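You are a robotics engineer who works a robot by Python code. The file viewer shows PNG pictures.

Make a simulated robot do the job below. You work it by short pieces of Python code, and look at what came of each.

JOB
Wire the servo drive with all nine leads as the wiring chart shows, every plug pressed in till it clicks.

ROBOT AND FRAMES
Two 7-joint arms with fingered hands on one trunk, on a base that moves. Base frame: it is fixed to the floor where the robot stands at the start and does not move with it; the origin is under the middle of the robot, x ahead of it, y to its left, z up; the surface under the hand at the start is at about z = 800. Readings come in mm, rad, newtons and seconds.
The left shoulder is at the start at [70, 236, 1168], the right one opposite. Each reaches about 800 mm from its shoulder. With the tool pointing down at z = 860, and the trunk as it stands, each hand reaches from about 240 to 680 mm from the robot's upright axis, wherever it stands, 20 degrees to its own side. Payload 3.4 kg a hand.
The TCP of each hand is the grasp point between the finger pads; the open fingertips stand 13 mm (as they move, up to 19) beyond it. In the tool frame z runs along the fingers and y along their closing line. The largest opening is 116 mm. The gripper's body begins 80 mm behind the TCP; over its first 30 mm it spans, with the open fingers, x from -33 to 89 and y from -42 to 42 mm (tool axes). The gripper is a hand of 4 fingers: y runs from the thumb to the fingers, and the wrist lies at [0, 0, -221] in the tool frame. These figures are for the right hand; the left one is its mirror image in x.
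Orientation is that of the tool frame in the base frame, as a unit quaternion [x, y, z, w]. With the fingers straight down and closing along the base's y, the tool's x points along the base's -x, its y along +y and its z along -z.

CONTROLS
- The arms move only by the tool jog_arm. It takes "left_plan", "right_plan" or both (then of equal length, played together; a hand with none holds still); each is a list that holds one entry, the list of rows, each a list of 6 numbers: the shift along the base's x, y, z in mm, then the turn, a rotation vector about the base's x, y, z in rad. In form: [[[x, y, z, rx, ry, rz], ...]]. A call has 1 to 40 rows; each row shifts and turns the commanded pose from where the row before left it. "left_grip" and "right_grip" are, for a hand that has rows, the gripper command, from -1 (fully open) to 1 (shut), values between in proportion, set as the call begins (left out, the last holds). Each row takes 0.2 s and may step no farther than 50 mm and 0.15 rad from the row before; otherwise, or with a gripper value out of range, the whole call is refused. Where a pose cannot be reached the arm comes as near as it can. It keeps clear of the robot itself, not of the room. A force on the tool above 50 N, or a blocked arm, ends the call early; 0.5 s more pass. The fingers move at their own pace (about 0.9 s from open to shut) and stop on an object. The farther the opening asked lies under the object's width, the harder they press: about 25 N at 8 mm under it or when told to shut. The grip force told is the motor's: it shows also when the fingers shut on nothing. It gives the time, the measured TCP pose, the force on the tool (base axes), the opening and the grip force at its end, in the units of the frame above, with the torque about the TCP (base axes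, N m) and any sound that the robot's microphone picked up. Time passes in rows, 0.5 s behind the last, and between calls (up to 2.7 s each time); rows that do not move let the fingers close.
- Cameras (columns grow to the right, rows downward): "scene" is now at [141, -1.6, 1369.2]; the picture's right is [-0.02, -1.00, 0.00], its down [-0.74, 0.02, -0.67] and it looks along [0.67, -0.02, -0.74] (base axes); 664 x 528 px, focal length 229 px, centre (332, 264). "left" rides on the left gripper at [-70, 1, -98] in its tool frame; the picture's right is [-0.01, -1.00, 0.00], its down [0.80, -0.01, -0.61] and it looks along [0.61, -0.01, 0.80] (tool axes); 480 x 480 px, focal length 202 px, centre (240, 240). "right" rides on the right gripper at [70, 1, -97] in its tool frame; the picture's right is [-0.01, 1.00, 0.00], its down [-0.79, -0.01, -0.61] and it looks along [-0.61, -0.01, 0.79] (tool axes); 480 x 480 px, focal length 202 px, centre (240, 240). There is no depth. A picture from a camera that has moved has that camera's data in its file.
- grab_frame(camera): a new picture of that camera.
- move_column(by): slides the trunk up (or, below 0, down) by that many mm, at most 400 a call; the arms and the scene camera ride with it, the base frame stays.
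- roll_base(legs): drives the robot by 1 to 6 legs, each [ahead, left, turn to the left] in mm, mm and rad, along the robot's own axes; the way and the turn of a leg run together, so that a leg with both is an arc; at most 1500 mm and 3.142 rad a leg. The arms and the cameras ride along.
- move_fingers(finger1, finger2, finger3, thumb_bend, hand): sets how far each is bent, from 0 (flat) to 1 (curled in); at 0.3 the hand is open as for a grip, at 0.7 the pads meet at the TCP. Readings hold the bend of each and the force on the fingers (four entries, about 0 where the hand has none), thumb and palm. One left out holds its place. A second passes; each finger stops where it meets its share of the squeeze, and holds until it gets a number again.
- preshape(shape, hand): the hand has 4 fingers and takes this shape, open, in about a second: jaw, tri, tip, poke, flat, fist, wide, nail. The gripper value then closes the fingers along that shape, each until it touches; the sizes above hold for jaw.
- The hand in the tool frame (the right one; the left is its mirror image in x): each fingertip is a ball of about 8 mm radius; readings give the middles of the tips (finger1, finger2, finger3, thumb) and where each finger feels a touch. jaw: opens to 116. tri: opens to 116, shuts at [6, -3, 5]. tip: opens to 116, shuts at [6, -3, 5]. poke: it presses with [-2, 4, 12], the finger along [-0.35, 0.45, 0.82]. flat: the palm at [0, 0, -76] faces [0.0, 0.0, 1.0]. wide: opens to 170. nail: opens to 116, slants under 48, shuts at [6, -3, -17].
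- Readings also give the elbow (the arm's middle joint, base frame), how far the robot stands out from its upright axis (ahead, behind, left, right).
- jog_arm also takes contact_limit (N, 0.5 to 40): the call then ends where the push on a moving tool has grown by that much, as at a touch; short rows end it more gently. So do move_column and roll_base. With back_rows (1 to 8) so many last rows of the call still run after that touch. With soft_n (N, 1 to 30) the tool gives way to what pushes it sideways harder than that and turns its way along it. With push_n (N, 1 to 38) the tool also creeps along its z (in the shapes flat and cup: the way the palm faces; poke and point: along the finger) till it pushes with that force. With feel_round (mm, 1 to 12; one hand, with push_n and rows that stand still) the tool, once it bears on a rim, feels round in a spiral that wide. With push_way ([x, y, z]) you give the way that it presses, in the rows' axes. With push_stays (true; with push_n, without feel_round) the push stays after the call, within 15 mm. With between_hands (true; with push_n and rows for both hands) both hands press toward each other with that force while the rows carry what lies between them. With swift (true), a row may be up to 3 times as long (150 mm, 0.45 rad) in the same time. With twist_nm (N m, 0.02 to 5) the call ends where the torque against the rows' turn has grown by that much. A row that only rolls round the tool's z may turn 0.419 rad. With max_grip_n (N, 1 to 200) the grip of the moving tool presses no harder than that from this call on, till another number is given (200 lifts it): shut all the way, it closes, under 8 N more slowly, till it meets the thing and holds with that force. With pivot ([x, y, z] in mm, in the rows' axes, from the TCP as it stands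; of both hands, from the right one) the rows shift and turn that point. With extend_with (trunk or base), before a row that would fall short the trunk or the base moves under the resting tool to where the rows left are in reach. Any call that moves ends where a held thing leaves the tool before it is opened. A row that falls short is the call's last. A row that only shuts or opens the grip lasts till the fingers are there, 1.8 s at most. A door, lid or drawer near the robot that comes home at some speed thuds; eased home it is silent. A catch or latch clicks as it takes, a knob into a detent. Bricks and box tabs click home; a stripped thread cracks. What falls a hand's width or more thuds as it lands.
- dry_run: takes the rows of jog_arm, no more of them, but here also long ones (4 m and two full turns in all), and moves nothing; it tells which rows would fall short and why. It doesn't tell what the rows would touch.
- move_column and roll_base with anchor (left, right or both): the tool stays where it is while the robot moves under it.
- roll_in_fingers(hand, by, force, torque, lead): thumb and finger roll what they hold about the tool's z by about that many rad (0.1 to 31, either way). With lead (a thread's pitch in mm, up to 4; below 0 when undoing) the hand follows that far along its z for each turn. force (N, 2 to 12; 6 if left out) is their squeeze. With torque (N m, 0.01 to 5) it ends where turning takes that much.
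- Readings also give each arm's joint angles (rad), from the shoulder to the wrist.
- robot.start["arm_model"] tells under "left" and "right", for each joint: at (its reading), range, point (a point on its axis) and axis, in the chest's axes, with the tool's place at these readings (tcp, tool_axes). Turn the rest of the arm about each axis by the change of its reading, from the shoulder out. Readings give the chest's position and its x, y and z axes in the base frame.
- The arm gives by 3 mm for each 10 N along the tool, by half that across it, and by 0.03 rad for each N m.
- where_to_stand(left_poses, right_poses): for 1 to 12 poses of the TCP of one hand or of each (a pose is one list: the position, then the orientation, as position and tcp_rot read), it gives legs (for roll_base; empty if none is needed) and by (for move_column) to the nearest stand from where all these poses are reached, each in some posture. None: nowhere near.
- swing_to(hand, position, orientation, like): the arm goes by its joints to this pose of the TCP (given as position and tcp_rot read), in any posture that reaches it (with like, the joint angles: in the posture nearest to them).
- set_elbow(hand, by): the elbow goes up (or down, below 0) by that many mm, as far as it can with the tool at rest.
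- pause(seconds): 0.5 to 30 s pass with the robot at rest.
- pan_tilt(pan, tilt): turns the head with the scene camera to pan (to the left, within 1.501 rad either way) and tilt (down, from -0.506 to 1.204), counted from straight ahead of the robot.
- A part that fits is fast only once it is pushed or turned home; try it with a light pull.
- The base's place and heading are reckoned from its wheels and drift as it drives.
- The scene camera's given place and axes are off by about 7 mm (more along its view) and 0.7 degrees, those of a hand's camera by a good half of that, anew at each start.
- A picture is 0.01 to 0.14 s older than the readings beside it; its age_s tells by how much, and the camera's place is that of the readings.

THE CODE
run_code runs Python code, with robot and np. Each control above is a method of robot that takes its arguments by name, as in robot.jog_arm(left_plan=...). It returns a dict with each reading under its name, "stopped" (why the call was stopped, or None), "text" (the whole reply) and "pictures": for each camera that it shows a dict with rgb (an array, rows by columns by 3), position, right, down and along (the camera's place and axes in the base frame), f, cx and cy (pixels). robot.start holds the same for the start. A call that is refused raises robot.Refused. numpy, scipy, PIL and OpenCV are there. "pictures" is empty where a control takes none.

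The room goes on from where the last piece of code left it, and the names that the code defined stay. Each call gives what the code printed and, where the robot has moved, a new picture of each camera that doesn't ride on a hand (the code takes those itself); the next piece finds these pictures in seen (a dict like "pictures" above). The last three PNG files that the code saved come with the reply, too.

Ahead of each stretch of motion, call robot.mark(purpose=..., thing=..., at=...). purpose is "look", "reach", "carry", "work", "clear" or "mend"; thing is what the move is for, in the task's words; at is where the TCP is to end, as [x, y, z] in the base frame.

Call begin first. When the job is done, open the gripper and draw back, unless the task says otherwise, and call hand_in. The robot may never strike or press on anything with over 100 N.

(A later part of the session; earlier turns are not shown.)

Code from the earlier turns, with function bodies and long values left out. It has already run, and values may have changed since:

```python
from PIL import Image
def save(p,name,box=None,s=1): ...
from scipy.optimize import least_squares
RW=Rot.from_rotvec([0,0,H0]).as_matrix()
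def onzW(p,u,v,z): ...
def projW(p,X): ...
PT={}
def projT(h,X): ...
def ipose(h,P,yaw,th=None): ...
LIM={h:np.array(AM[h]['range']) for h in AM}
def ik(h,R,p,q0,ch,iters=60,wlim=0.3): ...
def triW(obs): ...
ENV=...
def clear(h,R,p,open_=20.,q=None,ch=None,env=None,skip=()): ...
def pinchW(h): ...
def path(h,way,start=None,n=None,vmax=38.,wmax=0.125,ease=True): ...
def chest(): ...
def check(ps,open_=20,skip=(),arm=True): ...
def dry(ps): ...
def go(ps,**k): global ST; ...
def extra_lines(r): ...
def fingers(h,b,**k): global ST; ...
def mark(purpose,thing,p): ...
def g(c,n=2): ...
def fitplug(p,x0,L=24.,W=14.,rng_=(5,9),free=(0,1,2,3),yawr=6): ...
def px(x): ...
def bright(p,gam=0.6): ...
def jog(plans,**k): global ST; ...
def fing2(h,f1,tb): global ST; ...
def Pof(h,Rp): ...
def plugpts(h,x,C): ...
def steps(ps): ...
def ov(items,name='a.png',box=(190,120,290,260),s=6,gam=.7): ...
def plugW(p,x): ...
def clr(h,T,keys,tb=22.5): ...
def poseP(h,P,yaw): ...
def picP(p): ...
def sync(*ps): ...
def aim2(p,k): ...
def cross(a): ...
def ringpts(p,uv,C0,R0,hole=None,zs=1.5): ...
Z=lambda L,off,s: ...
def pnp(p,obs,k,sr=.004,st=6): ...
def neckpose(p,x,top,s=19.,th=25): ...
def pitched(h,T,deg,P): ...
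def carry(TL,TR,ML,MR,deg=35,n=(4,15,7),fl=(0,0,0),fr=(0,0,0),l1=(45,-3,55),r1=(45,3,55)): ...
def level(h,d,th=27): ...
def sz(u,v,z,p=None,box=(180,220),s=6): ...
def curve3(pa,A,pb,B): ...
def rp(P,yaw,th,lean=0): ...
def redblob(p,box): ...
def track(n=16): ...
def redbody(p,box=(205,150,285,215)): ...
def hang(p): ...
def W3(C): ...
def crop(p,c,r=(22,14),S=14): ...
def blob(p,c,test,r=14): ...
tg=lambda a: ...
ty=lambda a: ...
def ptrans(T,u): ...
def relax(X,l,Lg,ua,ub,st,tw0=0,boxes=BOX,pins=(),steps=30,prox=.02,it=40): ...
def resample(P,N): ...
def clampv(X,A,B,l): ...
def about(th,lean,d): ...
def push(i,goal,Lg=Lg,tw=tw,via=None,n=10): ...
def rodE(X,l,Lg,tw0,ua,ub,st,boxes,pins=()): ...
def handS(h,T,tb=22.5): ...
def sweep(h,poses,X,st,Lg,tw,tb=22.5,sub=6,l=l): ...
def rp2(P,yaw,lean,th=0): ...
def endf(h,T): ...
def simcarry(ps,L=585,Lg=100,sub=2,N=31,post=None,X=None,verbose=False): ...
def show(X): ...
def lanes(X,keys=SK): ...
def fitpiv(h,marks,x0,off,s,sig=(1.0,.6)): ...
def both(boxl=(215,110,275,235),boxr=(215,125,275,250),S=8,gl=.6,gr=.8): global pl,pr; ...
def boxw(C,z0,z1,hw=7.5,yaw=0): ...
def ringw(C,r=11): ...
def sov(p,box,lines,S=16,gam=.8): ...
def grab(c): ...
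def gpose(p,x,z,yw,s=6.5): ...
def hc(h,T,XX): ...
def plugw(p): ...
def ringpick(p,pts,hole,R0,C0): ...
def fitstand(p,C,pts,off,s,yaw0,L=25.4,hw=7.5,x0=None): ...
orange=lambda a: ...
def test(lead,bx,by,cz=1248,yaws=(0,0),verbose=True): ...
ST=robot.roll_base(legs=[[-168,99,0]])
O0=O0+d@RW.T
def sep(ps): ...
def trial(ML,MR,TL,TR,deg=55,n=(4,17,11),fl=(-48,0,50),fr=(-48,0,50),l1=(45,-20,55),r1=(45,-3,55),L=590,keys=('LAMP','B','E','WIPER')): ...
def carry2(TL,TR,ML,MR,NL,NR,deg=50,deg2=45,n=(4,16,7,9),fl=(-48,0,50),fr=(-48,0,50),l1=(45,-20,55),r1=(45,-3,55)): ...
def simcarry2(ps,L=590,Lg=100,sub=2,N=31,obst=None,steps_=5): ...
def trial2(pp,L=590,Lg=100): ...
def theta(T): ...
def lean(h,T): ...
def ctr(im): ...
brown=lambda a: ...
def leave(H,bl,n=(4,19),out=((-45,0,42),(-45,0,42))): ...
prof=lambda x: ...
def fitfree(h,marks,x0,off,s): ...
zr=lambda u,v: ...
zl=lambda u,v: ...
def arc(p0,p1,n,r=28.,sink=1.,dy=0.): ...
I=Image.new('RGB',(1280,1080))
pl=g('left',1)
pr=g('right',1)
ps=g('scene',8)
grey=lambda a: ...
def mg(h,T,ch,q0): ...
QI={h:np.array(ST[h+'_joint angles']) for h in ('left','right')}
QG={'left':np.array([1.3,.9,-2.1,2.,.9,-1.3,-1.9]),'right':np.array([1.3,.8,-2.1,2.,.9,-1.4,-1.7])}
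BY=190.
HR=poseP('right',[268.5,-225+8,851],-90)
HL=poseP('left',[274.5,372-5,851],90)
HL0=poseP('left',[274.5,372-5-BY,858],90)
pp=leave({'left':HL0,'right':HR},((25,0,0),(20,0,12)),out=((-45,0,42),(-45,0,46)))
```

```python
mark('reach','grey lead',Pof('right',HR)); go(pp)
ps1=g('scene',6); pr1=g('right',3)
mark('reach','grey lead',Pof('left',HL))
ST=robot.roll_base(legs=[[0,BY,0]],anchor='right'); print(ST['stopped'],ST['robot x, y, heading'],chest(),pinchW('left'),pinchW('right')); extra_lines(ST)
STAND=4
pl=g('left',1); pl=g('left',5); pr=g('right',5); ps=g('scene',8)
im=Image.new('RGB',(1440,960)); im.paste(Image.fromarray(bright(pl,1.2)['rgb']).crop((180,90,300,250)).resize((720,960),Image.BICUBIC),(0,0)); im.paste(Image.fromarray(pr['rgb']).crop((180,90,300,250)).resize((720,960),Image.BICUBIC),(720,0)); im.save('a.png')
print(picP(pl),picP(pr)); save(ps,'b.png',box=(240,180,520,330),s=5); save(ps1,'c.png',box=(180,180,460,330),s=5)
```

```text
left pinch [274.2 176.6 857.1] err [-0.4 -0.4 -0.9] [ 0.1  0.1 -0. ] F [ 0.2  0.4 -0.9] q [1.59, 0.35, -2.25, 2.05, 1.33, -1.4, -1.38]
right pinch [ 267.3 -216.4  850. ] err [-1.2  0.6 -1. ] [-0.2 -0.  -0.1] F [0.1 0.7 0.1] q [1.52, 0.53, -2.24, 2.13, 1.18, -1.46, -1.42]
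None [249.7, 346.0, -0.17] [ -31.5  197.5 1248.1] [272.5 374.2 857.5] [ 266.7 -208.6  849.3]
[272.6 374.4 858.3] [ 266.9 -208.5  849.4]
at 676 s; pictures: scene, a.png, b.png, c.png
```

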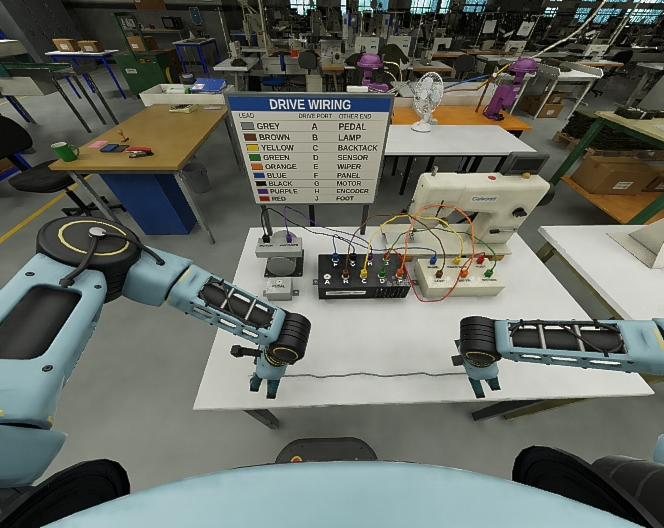

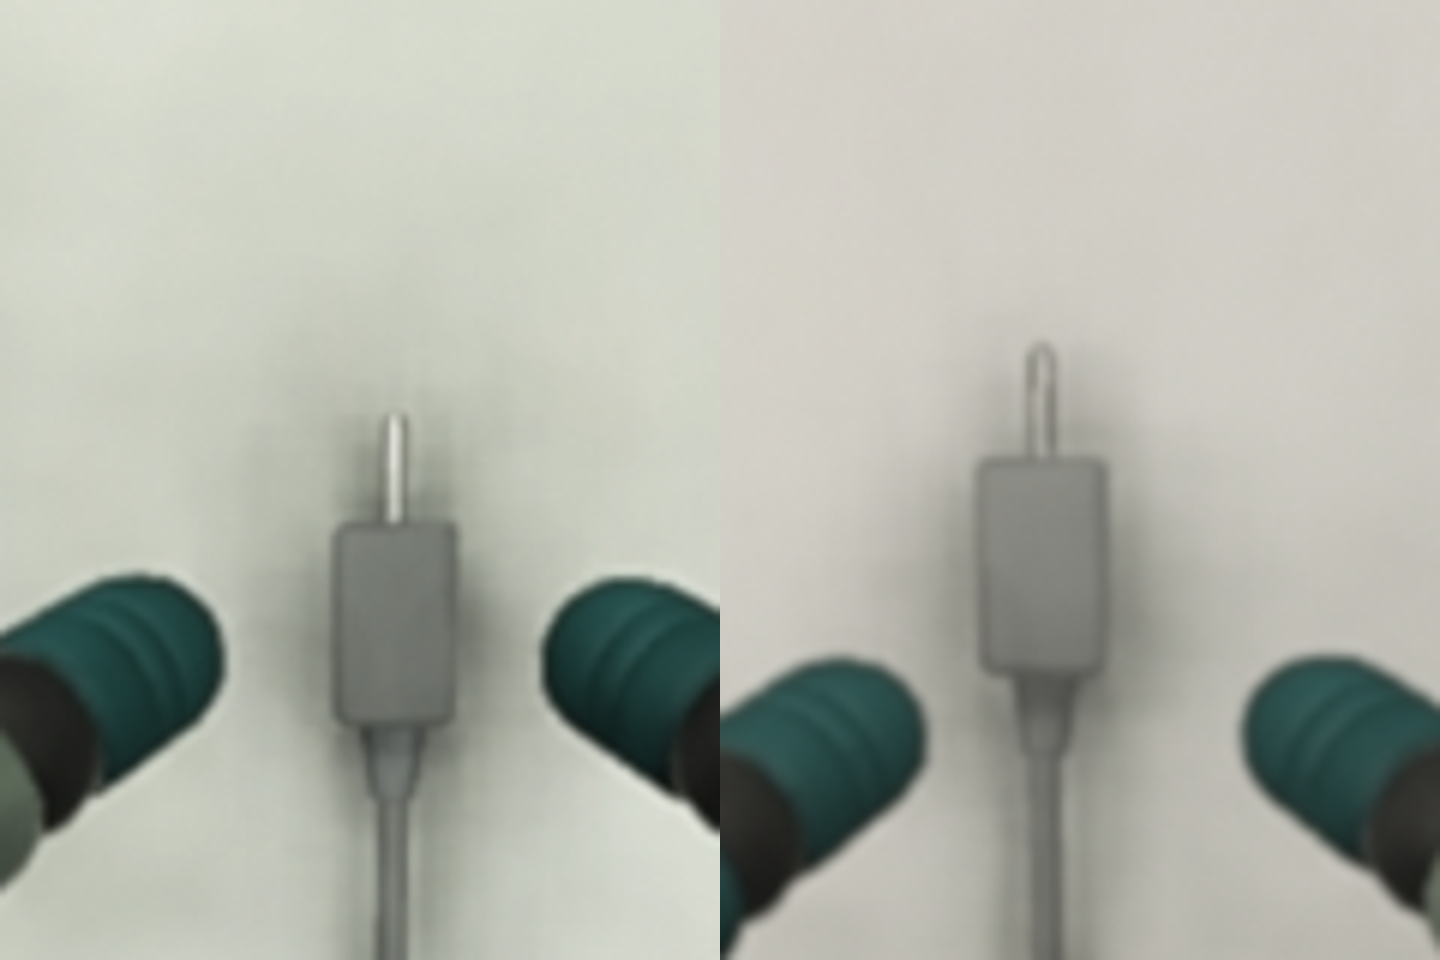

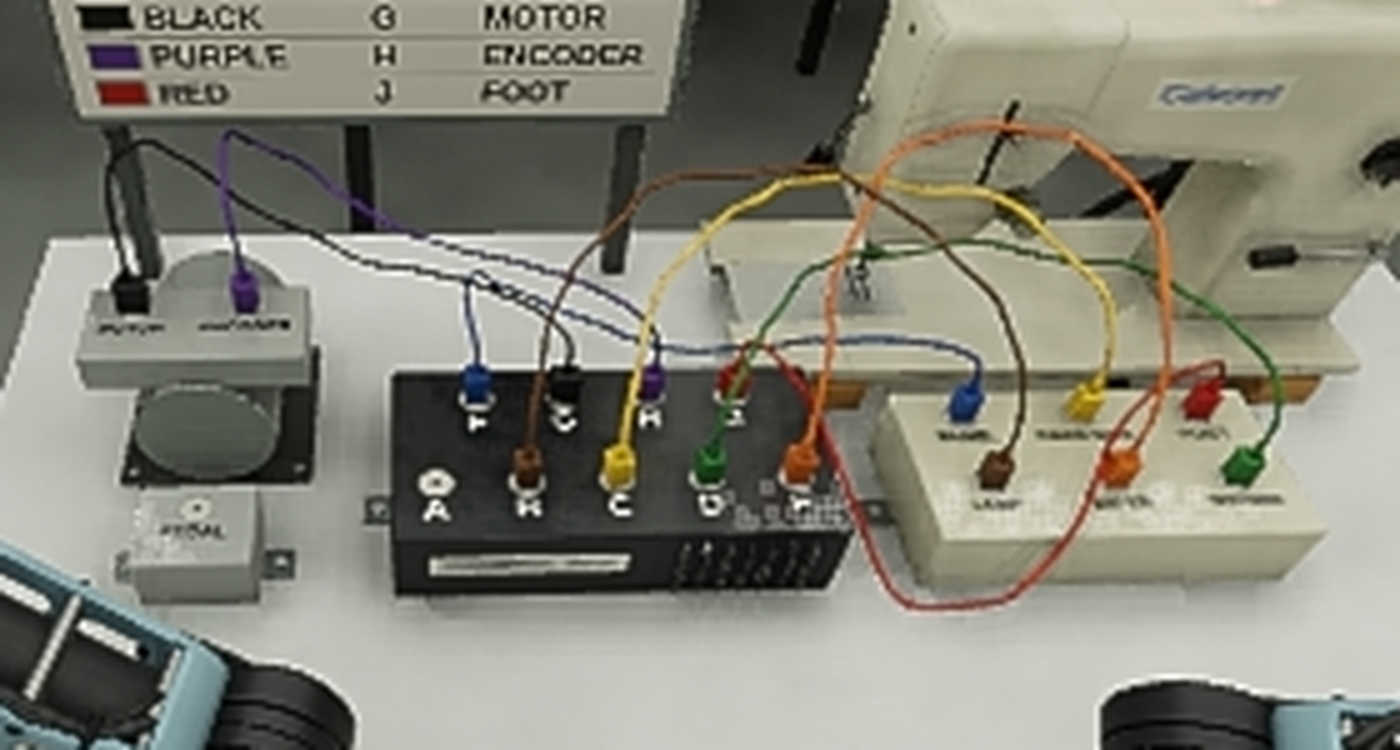

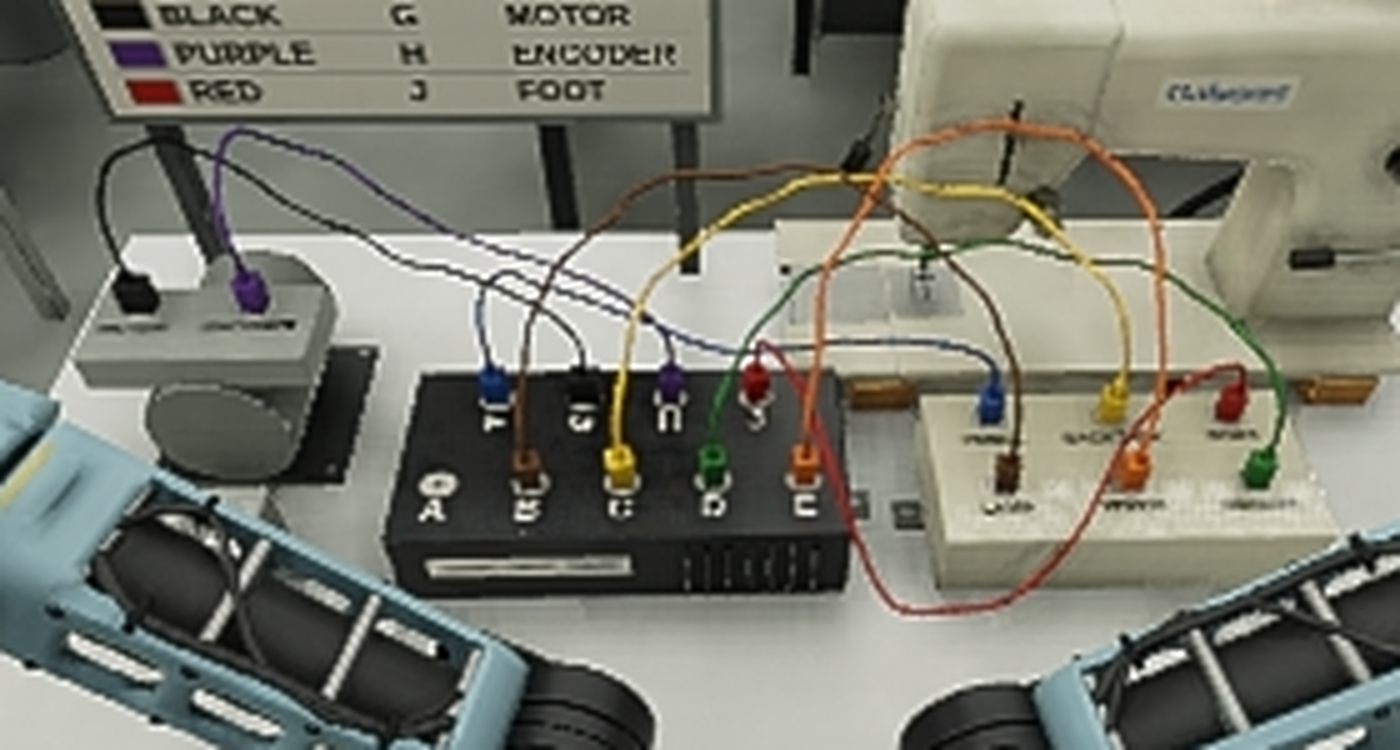

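```python
z4=lambda u,v:Z([(u,v)],(240,180),5)[0]; z3=lambda u,v:Z([(u,v)],(180,180),5)[0]
dA=onzW(ps,*z4(437,484),869.3)-PT['A']; dP=onzW(ps,*z4(197,508),848.5)-PT['PEDAL']; dA3=onzW(ps1,*z3(438,486),869.3)-PT['A']
dS=onzW(ps,*z4(1245,462),885)-onzW(ps1,*z3(1261,464),885); print(dA,dP,dA3,dS)
d=(dA+dP)/2; d[2]=0; print('shift',d)
O0=O0+d@RW.T
for p in (ps1,): p['position']=list(np.array(p['position'])+d@RW.T)
for nm,a,b in (('purple apex',(232,132),(242,130)),('purple',(305,165),(333,158)),('purple',(410,235),(455,235)),('black apex',(145,143),(165,138)),('black',(365,262),(410,263)),('blue apex',(478,273),(505,272)),('brown',(648,186),(648,185)),('brown',(572,266),(552,268))):
    print(nm,triW([(ps,*z4(*a)),(ps1,*z3(*b))]))
X={}
for p,yw,s0 in ((pl,90,(1.5,1.5,-41.5)),(pr,-90,(16,-5,-33.5))):
    h=p['cam']; x=fitplug(p,np.array([*s0,0,0]),L=25.4,W=15); X[h]=x; print(h,px(x),plugW(p,x),picP(p))
ov([(pl,X['left'],(25.4,15,15),14),(pr,X['right'],(25.4,15,15),14)],box=(205,135,275,235),s=9,gam=1)
```

```text
[-0.7  2.1  0. ] [0.9 2.3 0. ] [-0.9  0.1  0. ] [-0.   6.8  0. ]
shift [0.1 2.2 0. ]
purple apex [ 760.9  328.6 1006.1]
purple [786.1 284.1 962.9]
purple [785.2 208.7 895.3]
black apex [783.5 396.  982.7]
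black [771.  243.8 879.9]
blue apex [717.1 158.7 916.5]
brown [ 698.    50.4 1007.4]
brown [ 625.2  106.  1001. ]
left [s 2.6 lat 1.5 top -32.1 yaw -0.3 pitch 0.0] (array([274.1, 374.8, 826.2]), np.float64(90.35531763933898)) [272.6 372.2 858.3]
right [s 17.1 lat -4.2 top -28.6 yaw 0.4 pitch 0.0] (array([ 271.2, -227.7,  820.9]), np.float64(-90.11254957970645)) [ 266.8 -210.7  849.4]
at 676 s; pictures: a.png
```

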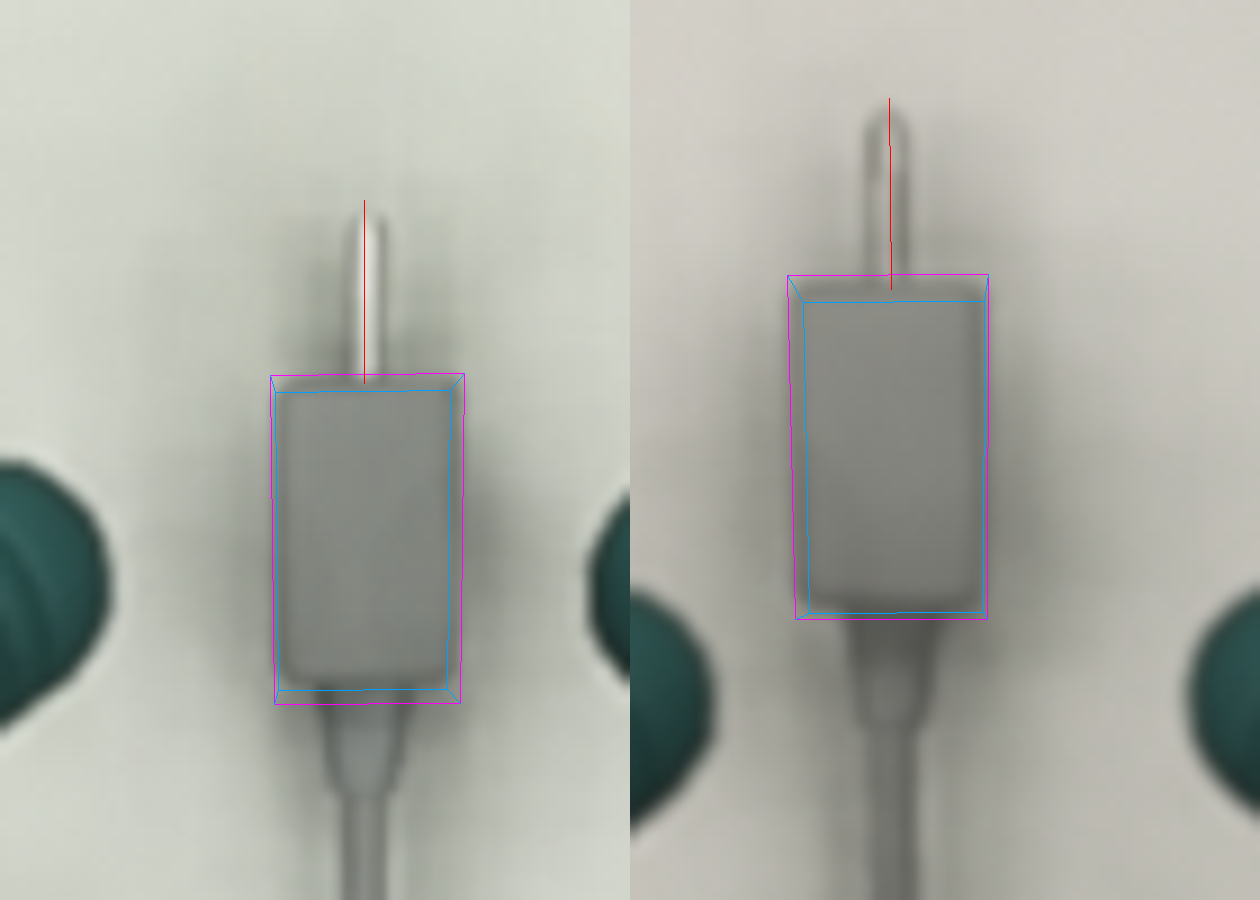

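```python
def fitflat(p,c,tip,off,s,x0,ztop=None):
    h=p['cam']; U=np.array(list(c)+[tip],float)/s+off
    def f(z):
        x=np.r_[z[:4],0]; C=[(12.7,-7.5,0),(12.7,7.5,0),(-12.7,7.5,0),(-12.7,-7.5,0),(12.7+z[4],0,-7.5)]
        return np.r_[((projT(h,plugpts(h,x,C))-U)/.4).ravel(),(plugW(p,x)[0][2]-ztop)/1. if ztop else 0]
    r_=least_squares(f,np.r_[x0[:4],14]); x=np.r_[r_.x[:4],0]; print(h,px(x),'pin %.1f'%r_.x[4],plugW(p,x),'res',(r_.fun[:-1]*.4).round(1).tolist()); return x
for zt in (None,816):
    X['left']=fitflat(pl,[(274,378),(461,377),(458,687),(278,689)],(365,205),(205,135),9,X['left'],zt)
    X['right']=fitflat(pr,[(160,280),(356,280),(354,610),(167,612)],(258,103),(205,135),9,X['right'],zt)
sync(pl,pr)
CL_,yl=plugW(pl,X['left']); CR_,yr=plugW(pr,X['right'])
GL=gpose(pl,X['left'],812.2,yl,s=6.); GR=gpose(pr,X['right'],812.2,yr,s=6.2)
print(Pof('left',GL),Pof('right',GR),pinchW('left'),pinchW('right'))
pp={h:path(h,[(T[0],T[1]+[0,0,16]),T],n=5) for h,T in (('left',GL),('right',GR))}
check(pp,open_=30)
mark('reach','grey lead',Pof('left',GL)); go(pp)
pl=g('left',1); pl=g('left',6); pr=g('right',6); sync(pl,pr); print(picP(pl),picP(pr),ST['left_finger forces'],ST['right_finger forces'])
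I=Image.new('RGB',(1280,1000)); I.paste(sov(pl,(200,125,280,250),[],S=8,gam=1.3),(0,0)); I.paste(sov(pr,(200,125,280,250),[],S=8,gam=1.2),(640,0)); I.save('a.png')
```

```text
left [s 3.2 lat 1.8 top -40.3 yaw -0.4 pitch 0.0] pin 14.5 (array([274.3, 375.4, 818.1]), np.float64(90.3970478787648)) res [0.2, -0.1, -0.2, -0.1, -0.2, 0.1, 0.2, 0.1, -0.0, 0.0]
right [s 17.5 lat -4.4 top -33.8 yaw 0.4 pitch 0.0] pin 14.4 (array([ 271.5, -228.2,  815.6]), np.float64(-90.10468421401912)) res [0.1, -0.0, -0.2, -0.1, -0.0, 0.1, 0.1, -0.0, 0.1, -0.0]
left [s 3.2 lat 1.8 top -41.7 yaw -0.4 pitch 0.0] pin 14.8 (array([274.4, 375.4, 816.6]), np.float64(90.3975296910295)) res [0.3, 0.1, -0.3, 0.0, -0.3, -0.0, 0.3, -0.1, -0.0, 0.0]
right [s 17.5 lat -4.4 top -33.6 yaw 0.4 pitch 0.0] pin 14.4 (array([ 271.4, -228.2,  815.9]), np.float64(-90.1046493672958)) res [0.1, -0.1, -0.2, -0.1, -0.0, 0.2, 0.1, 0.0, 0.1, -0.0]
[274.4 369.4 811.9] [ 271.4 -222.   812.2] [272.6 372.1 858.1] [ 266.8 -210.7  849.3]
left 5 rows; clearance (3.9, 'table', 'tip', 4) margin 0.39 err 0.0 [1.25, 0.44, -2.06, 1.91, 1.09, -1.55, -1.48]
right 5 rows; clearance (4.2, 'table', 'tip', 4) margin 0.32 err 0.1 [1.0, 1.31, -1.81, 2.08, 0.73, -1.36, -2.07]
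left pinch [276.7 369.8 810.5] err [ 2.3  0.4 -1.4] [-0.1 -0.  -0. ] F [ 0.4 -0.6  1. ] q [1.44, 0.33, -2.25, 1.91, 1.23, -1.38, -1.4]
right pinch [ 273.4 -222.5  812.7] err [ 2.  -0.5  0.5] [-0.2 -0.  -0.1] F [-0.1 -0.2 -0.3] q [1.55, 1.21, -2.43, 2.09, 0.82, -1.25, -1.94]
[276.4 369.8 812. ] [ 272.3 -222.8  813.1] [0.0, 0.0, 0.0, 0.0, 0.0, 0.0] [0.1, 0.0, 0.1, 0.1, 0.0, 0.0]
at 678 s; pictures: scene, a.png
```

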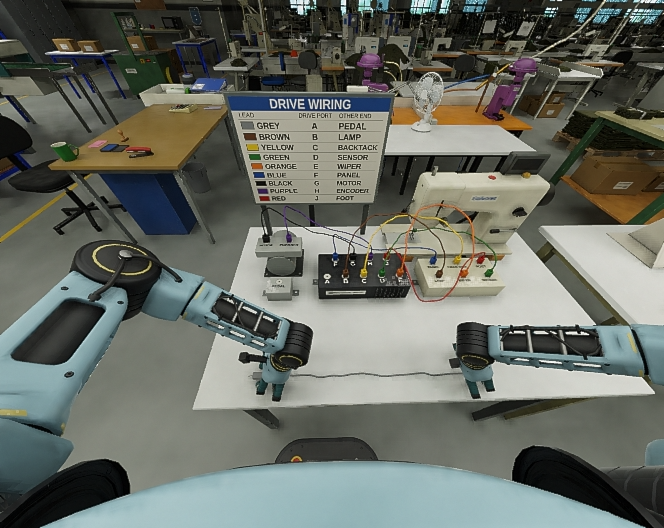

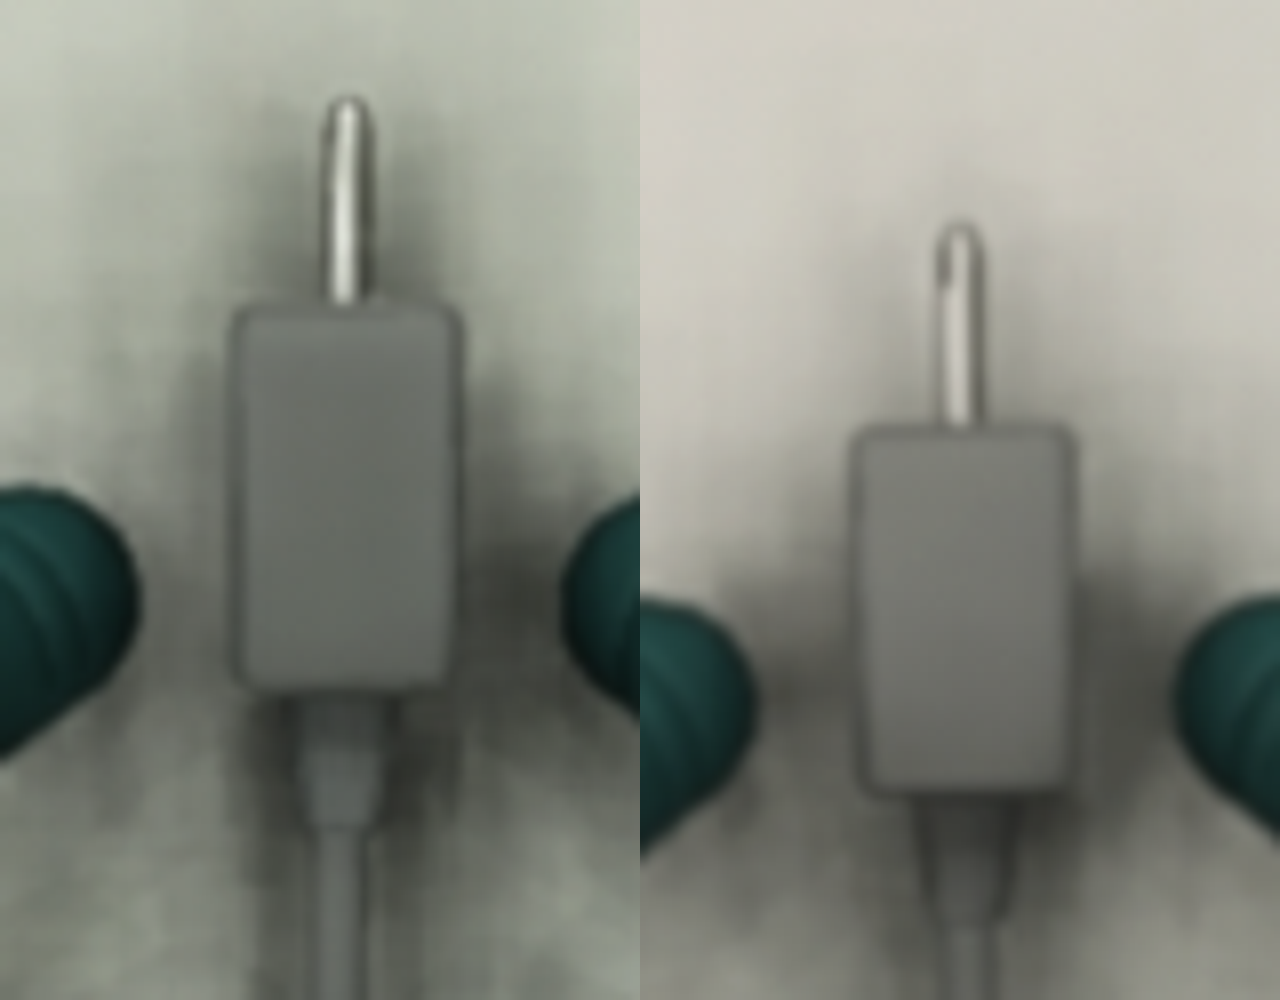

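```python
X['left']=fitflat(pl,[(230,303),(464,305),(455,692),(234,694)],(348,92),(200,125),8,np.array([6,0,4,0]))
X['right']=fitflat(pr,[(210,425),(439,422),(435,797),(220,799)],(319,218),(200,125),8,np.array([6,0,4,0]))
for p in (pl,pr):
    x=fitplug(p,X[p['cam']],L=25.4,W=15,rng_=(1,1),yawr=0); print(px(x))
```

```text
left [s 6.2 lat -0.8 top 3.2 yaw 0.3 pitch 0.0] pin 14.7 (array([275.5, 376. , 815.3]), np.float64(90.23847489534965)) res [0.3, -0.1, -0.3, -0.2, -0.2, 0.3, 0.2, -0.0, -0.1, -0.0]
right [s 6.5 lat 0.3 top 2.3 yaw -0.2 pitch 0.0] pin 14.3 (array([ 272. , -229.3,  815.4]), np.float64(-90.16257912569546)) res [0.2, -0.1, -0.5, -0.1, -0.1, 0.1, 0.2, 0.2, 0.2, -0.0]
[s 6.6 lat -1.6 top 2.4 yaw -1.6 pitch 0.0]
[s 6.9 lat 0.6 top -0.6 yaw 0.6 pitch 0.0]
at 678 s; pictures: none, as the robot has not moved
```

```python
jog({'left':[[-.6,.5,-1.1]],'right':[[0,-.5,-1.9]]})
touch={h:max(ST[h+'_finger forces'])>.3 for h in ('left','right')}; print(touch)
pl0=g('left',4); pr0=g('right',4); print(picP(pl0),picP(pr0))
if not any(touch.values()):
    fing2('left',0.685,0.675); fing2('right',0.685,0.675)
pl=g('left',1); pl=g('left',6); pr=g('right',6); print(picP(pl),picP(pr))
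I=Image.new('RGB',(1280,1000)); I.paste(sov(pl,(200,125,280,250),[],S=8,gam=1.2),(0,0)); I.paste(sov(pr,(200,125,280,250),[],S=8,gam=1.1),(640,0)); I.save('a.png')
```

```text
left pinch [275.9 372.1 810.4] F [-0.1 -0.6  1. ] mean [0. 0. 0.] M [0.02, 0.02, -0.01] fing 0.5 0.5
right pinch [ 272.6 -221.4  810.2] F [ 0.4 -0.1  0. ] mean [0. 0. 0.] M [-0.01, -0.01, -0.02] fing 0.0 0.0
{'left': True, 'right': False}
[276.2 370.  810.1] [ 273.3 -222.2  810.3]
[276.2 370.  810.1] [ 273.3 -222.2  810.3]
at 679 s; pictures: scene, a.png
```

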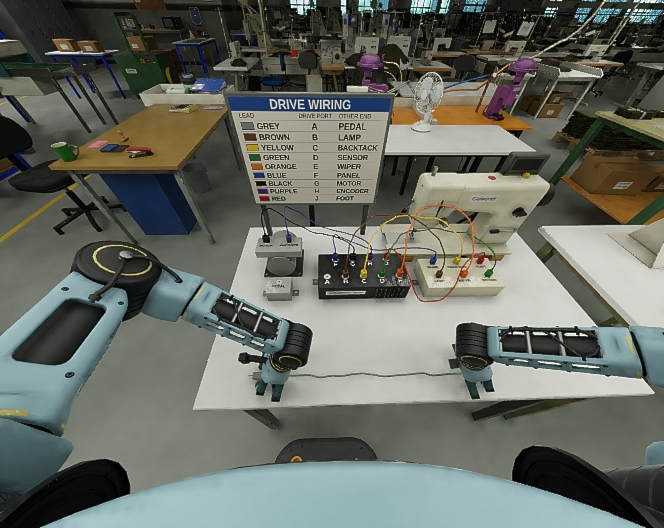

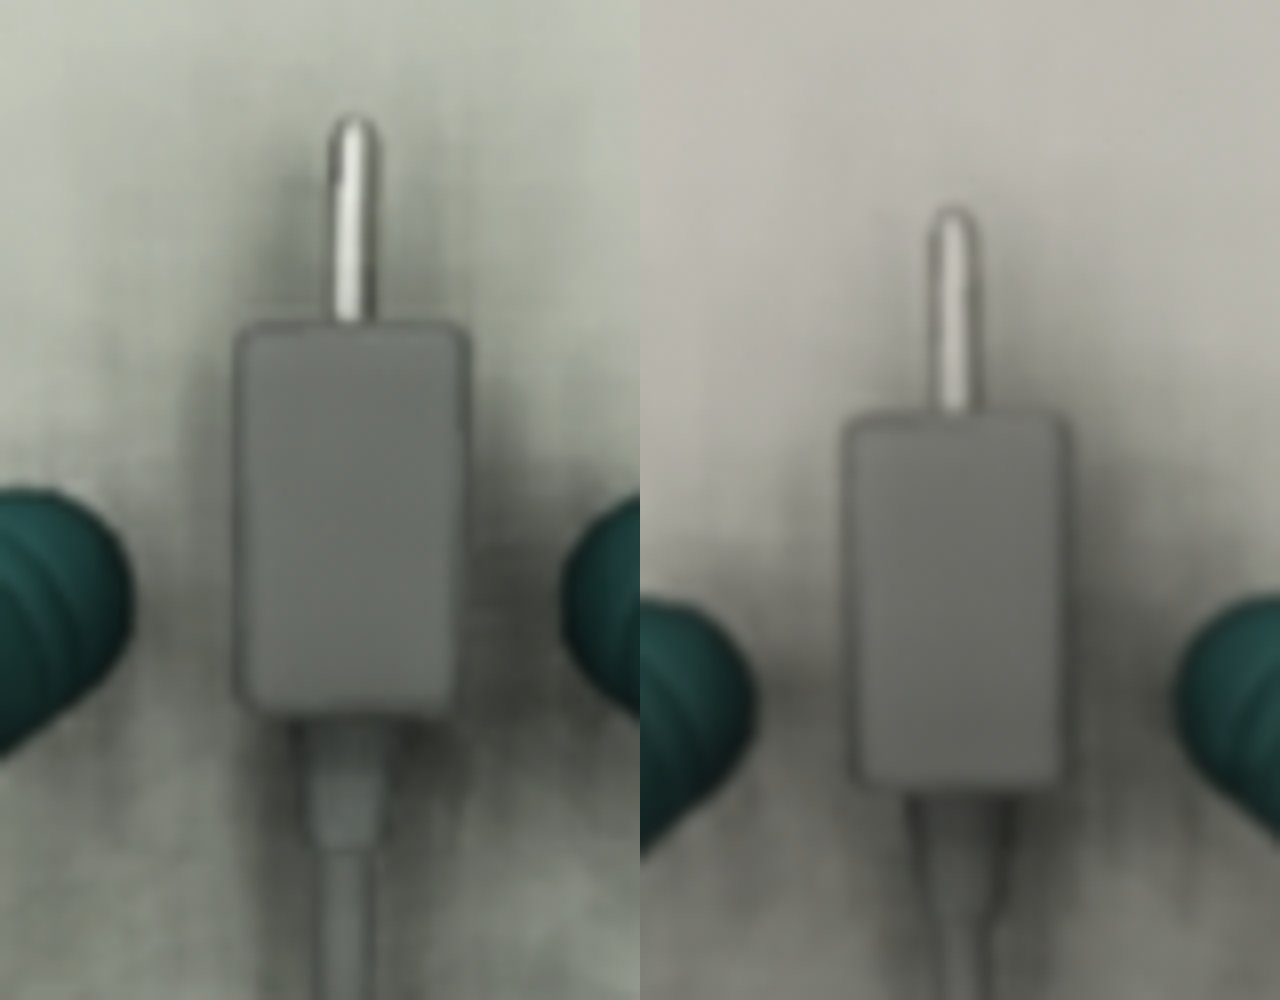

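```python
jog({'left':[[0,0,.8]],'right':[[0,-1.2,0]]})
touch={h:max(ST[h+'_finger forces'])>.35 for h in ('left','right')}; print(touch)
if not any(touch.values()):
    fing2('left',0.685,0.675); fing2('right',0.685,0.675)
pl=g('left',1); pl=g('left',6); pr=g('right',6); print(picP(pl),picP(pr))
I=Image.new('RGB',(1280,1000)); I.paste(sov(pl,(200,125,280,250),[],S=8,gam=1.1),(0,0)); I.paste(sov(pr,(200,125,280,250),[],S=8,gam=1.0),(640,0)); I.save('a.png')
```

```text
left pinch [275.6 372.3 810.4] F [-0.3  0.4  0.6] mean [0. 0. 0.] M [0.01, -0.01, 0.0] fing 0.3 0.0
right pinch [ 270.7 -222.8  810.9] F [-0.2 -0.1  0.2] mean [0. 0. 0.] M [-0.01, 0.02, 0.0] fing 0.0 0.0
  > stopped in row 1 (left hand): the held thing left the tool; the commanded pose is now the measured one
{'left': False, 'right': False}
left bend [0.64, 0.66, 0.66, 0.66] forces [9.3, 0.0, 0.0, 0.0, 2.1, 0.1] tips [-19.3, 16.2, 7.1] [-17.4, -12.9, 3.4] F [-1.6 -0.2  5. ]
right bend [0.64, 0.66, 0.66, 0.67] forces [10.0, 0.0, 0.0, 0.1, 7.2, 0.0] tips [18.6, 14.5, 6.7] [18.9, -12.0, 5.1] F [0.2 0.1 1.1]
[275.2 370.4 812.8] [ 271.1 -222.6  812.7]
at 684 s; pictures: scene, a.png
```

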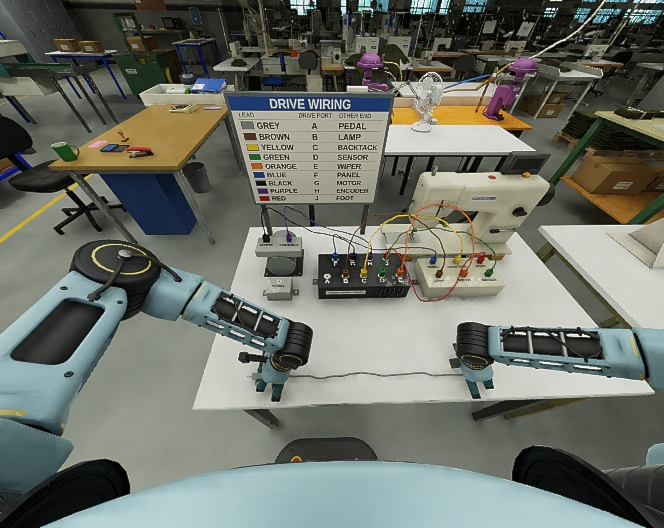

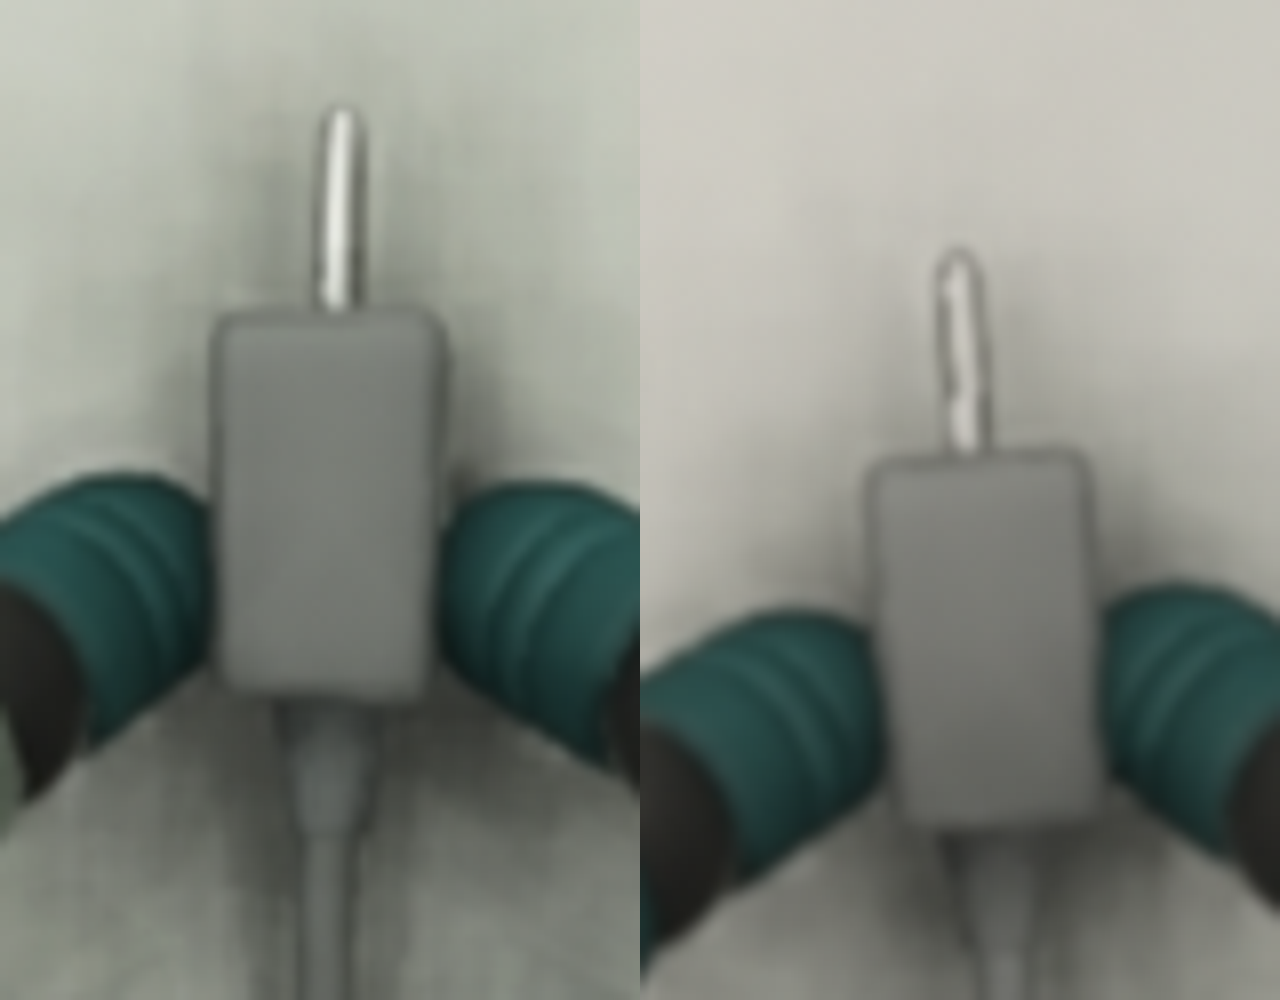

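```python
mark('mend','uneven pinch on the grey plugs',pinchW('left')+[0,0,1])
jog({'left':[[0,0,1.3]]*2,'right':[[0,0,.5]]*2}); print(ST['left_fingertips'],ST['right_fingertips'])
fing2('left',0.685,0.675)
pl=g('left',1); pl=g('left',6); pr=g('right',6); print(picP(pl),picP(pr),ST['right_finger forces'],ST['right_fingertips'])
I=Image.new('RGB',(1280,1000)); I.paste(sov(pl,(200,125,280,250),[],S=8,gam=1.1),(0,0)); I.paste(sov(pr,(200,125,280,250),[],S=8,gam=1.0),(640,0)); I.save('a.png')
```

```text
left pinch [274.6 370.3 813.2] F [-0.4 -1.1  0.6] mean [0. 0. 0.] M [0.04, 0.01, 0.0] fing 3.9 2.5
right pinch [ 272.2 -222.9  812.5] F [ 0.5  0.1 -0.3] mean [0. 0. 0.] M [-0.03, 0.0, 0.0] fing 2.7 2.8
[[-18.9, 15.4, 9.1], [18.3, 21.2, -17.3], [19.2, -21.0, -17.2], [-19.2, -12.2, 4.5]] [[19.2, 12.2, 6.1], [-19.7, 21.7, -18.0], [-19.4, -21.0, -16.7], [20.9, -16.6, 4.7]]
left bend [0.64, 0.66, 0.66, 0.68] forces [3.8, 0.0, 0.0, 0.0, 3.9, 0.0] tips [-18.6, 15.3, 8.0] [-18.0, -11.8, 5.7] F [ 0.3 -0.1  0.3]
[274.9 371.9 813.3] [ 271.1 -222.3  812.9] [5.9, 0.0, 0.0, 0.0, 5.6, 0.0] [[19.6, 15.0, 6.5], [-19.7, 21.7, -18.0], [-19.4, -21.0, -16.7], [17.9, -13.3, 4.2]]
at 686 s; pictures: scene, a.png
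```

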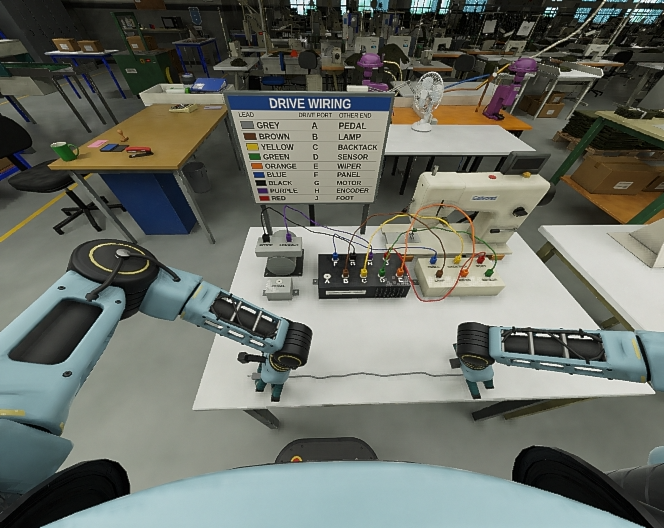

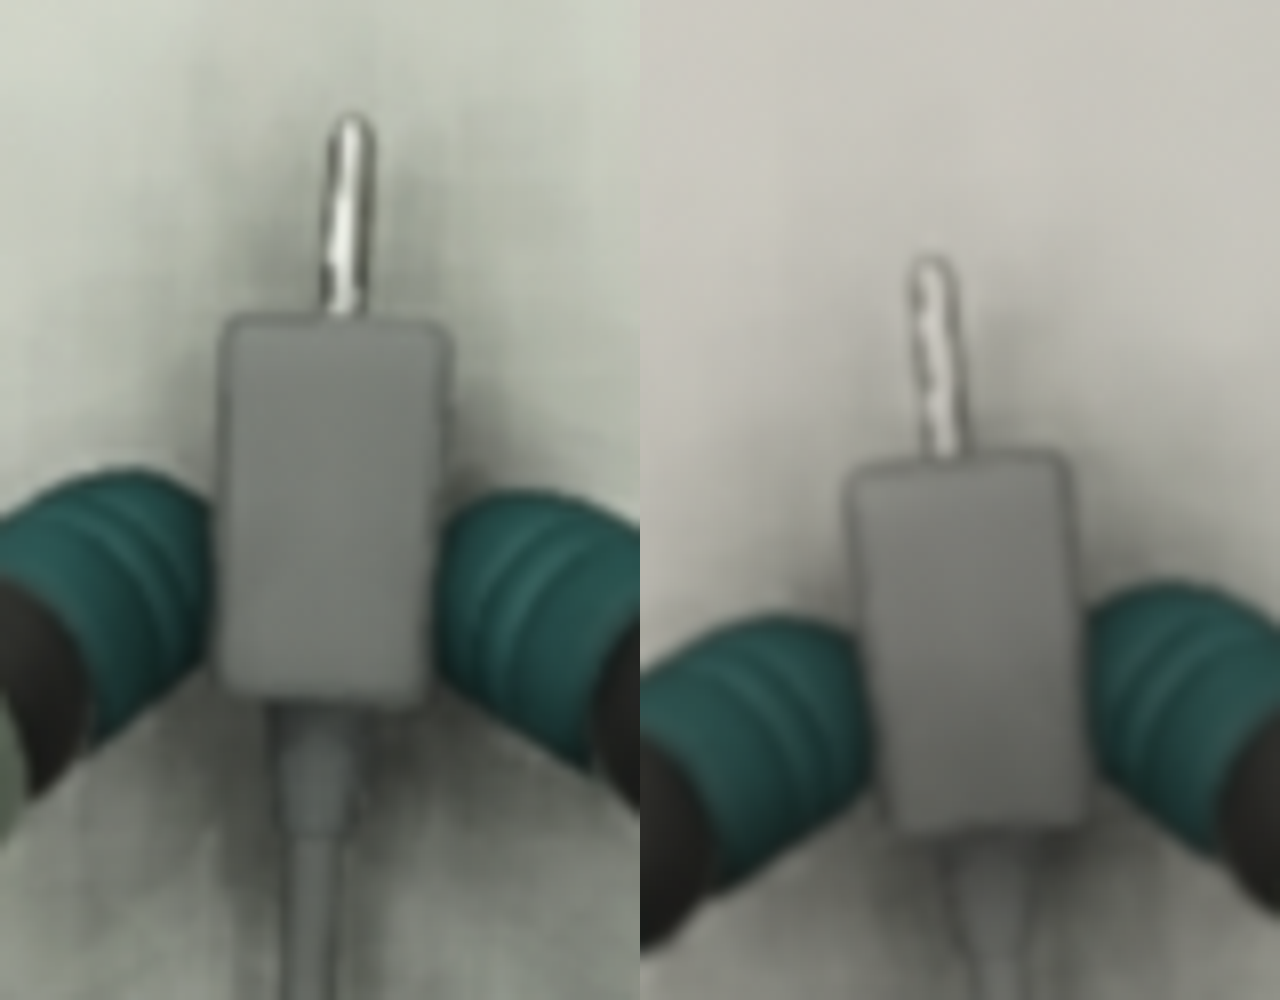

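```python
fingers('left',0.6); fingers('right',0.6)
pl=g('left',1); pl=g('left',6); pr=g('right',6); print(picP(pl),picP(pr),pinchW('left'),pinchW('right'))
I=Image.new('RGB',(1280,1000)); I.paste(sov(pl,(200,125,280,250),[],S=8,gam=1.2),(0,0)); I.paste(sov(pr,(200,125,280,250),[],S=8,gam=1.1),(640,0)); I.save('a.png')
```

```text
left bend [0.59, 0.66, 0.66, 0.6] forces [0.0, 0.0, 0.0, 0.1, 0.0, 0.0] tips [-18.9, 22.6, 6.0] [-17.6, -24.3, 5.0] open 31.8 grip 0.0
right bend [0.6, 0.66, 0.66, 0.59] forces [0.0, 0.1, 0.0, 0.1, 0.1, 0.0] tips [19.5, 22.9, 5.4] [18.5, -22.4, 4.8] open 31.0 grip 0.1
[274.9 371.8 813.3] [ 271.1 -222.3  812.8] [274.5 370.5 812.8] [ 272.2 -222.9  812.5]
at 687 s; pictures: scene, a.png
```

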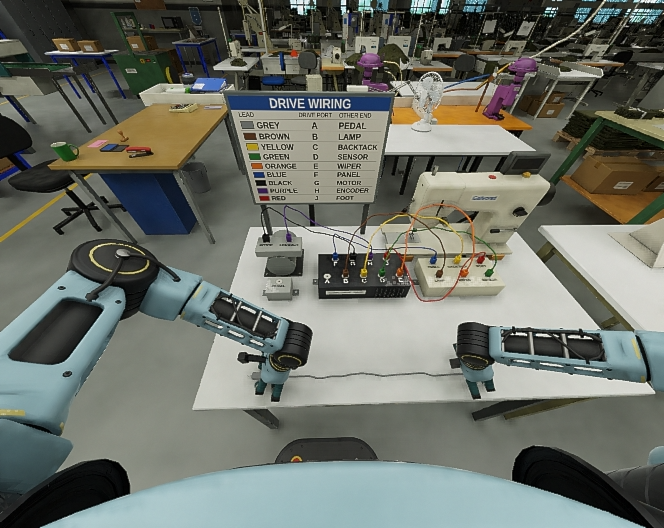

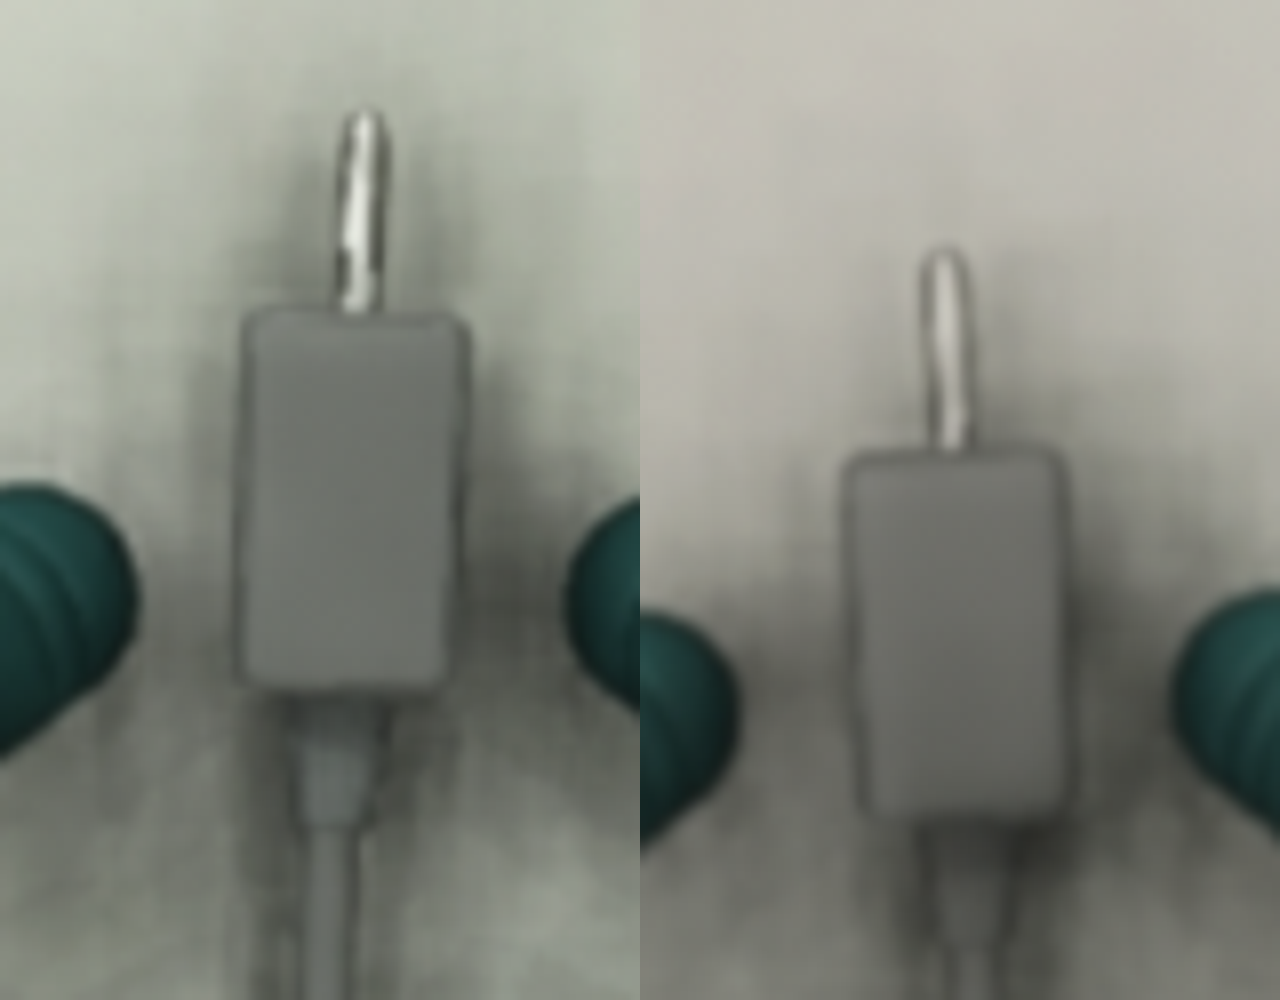

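```python
mark('reach','grey lead',pinchW('left')+[0,0,-1.6])
jog({'left':[[0,.4,-1.6]],'right':[[0,0,-1.6]]})
touch={h:max(ST[h+'_finger forces'])>.25 for h in ('left','right')}; print(touch)
pl0=g('left',3); pr0=g('right',3); print(picP(pl0),picP(pr0))
if not any(touch.values()):
    fing2('left',0.685,0.675); fing2('right',0.685,0.675)
pl=g('left',1); pl=g('left',6); pr=g('right',6); print(picP(pl),picP(pr),ST['left_finger forces'])
I=Image.new('RGB',(1280,1000)); I.paste(sov(pl,(200,125,280,250),[],S=8,gam=1.1),(0,0)); I.paste(sov(pr,(200,125,280,250),[],S=8,gam=1.0),(640,0)); I.save('a.png')
```

```text
left pinch [275.  372.7 811.1] F [ 0.1 -0.1 -0.1] mean [0. 0. 0.] M [0.0, 0.0, 0.01] fing 0.1 0.3
right pinch [ 270.7 -223.6  810.3] F [ 1.3 -0.8 -0.6] mean [0. 0. 0.] M [-0.03, -0.02, -0.03] fing 0.0 0.0
{'left': True, 'right': False}
[276.3 371.5 811.8] [ 270.8 -223.4  810.6]
[276.3 371.5 811.8] [ 270.8 -223.4  810.6] [0.1, 0.1, 0.0, 0.0, 0.3, 0.0]
at 688 s; pictures: scene, a.png
```

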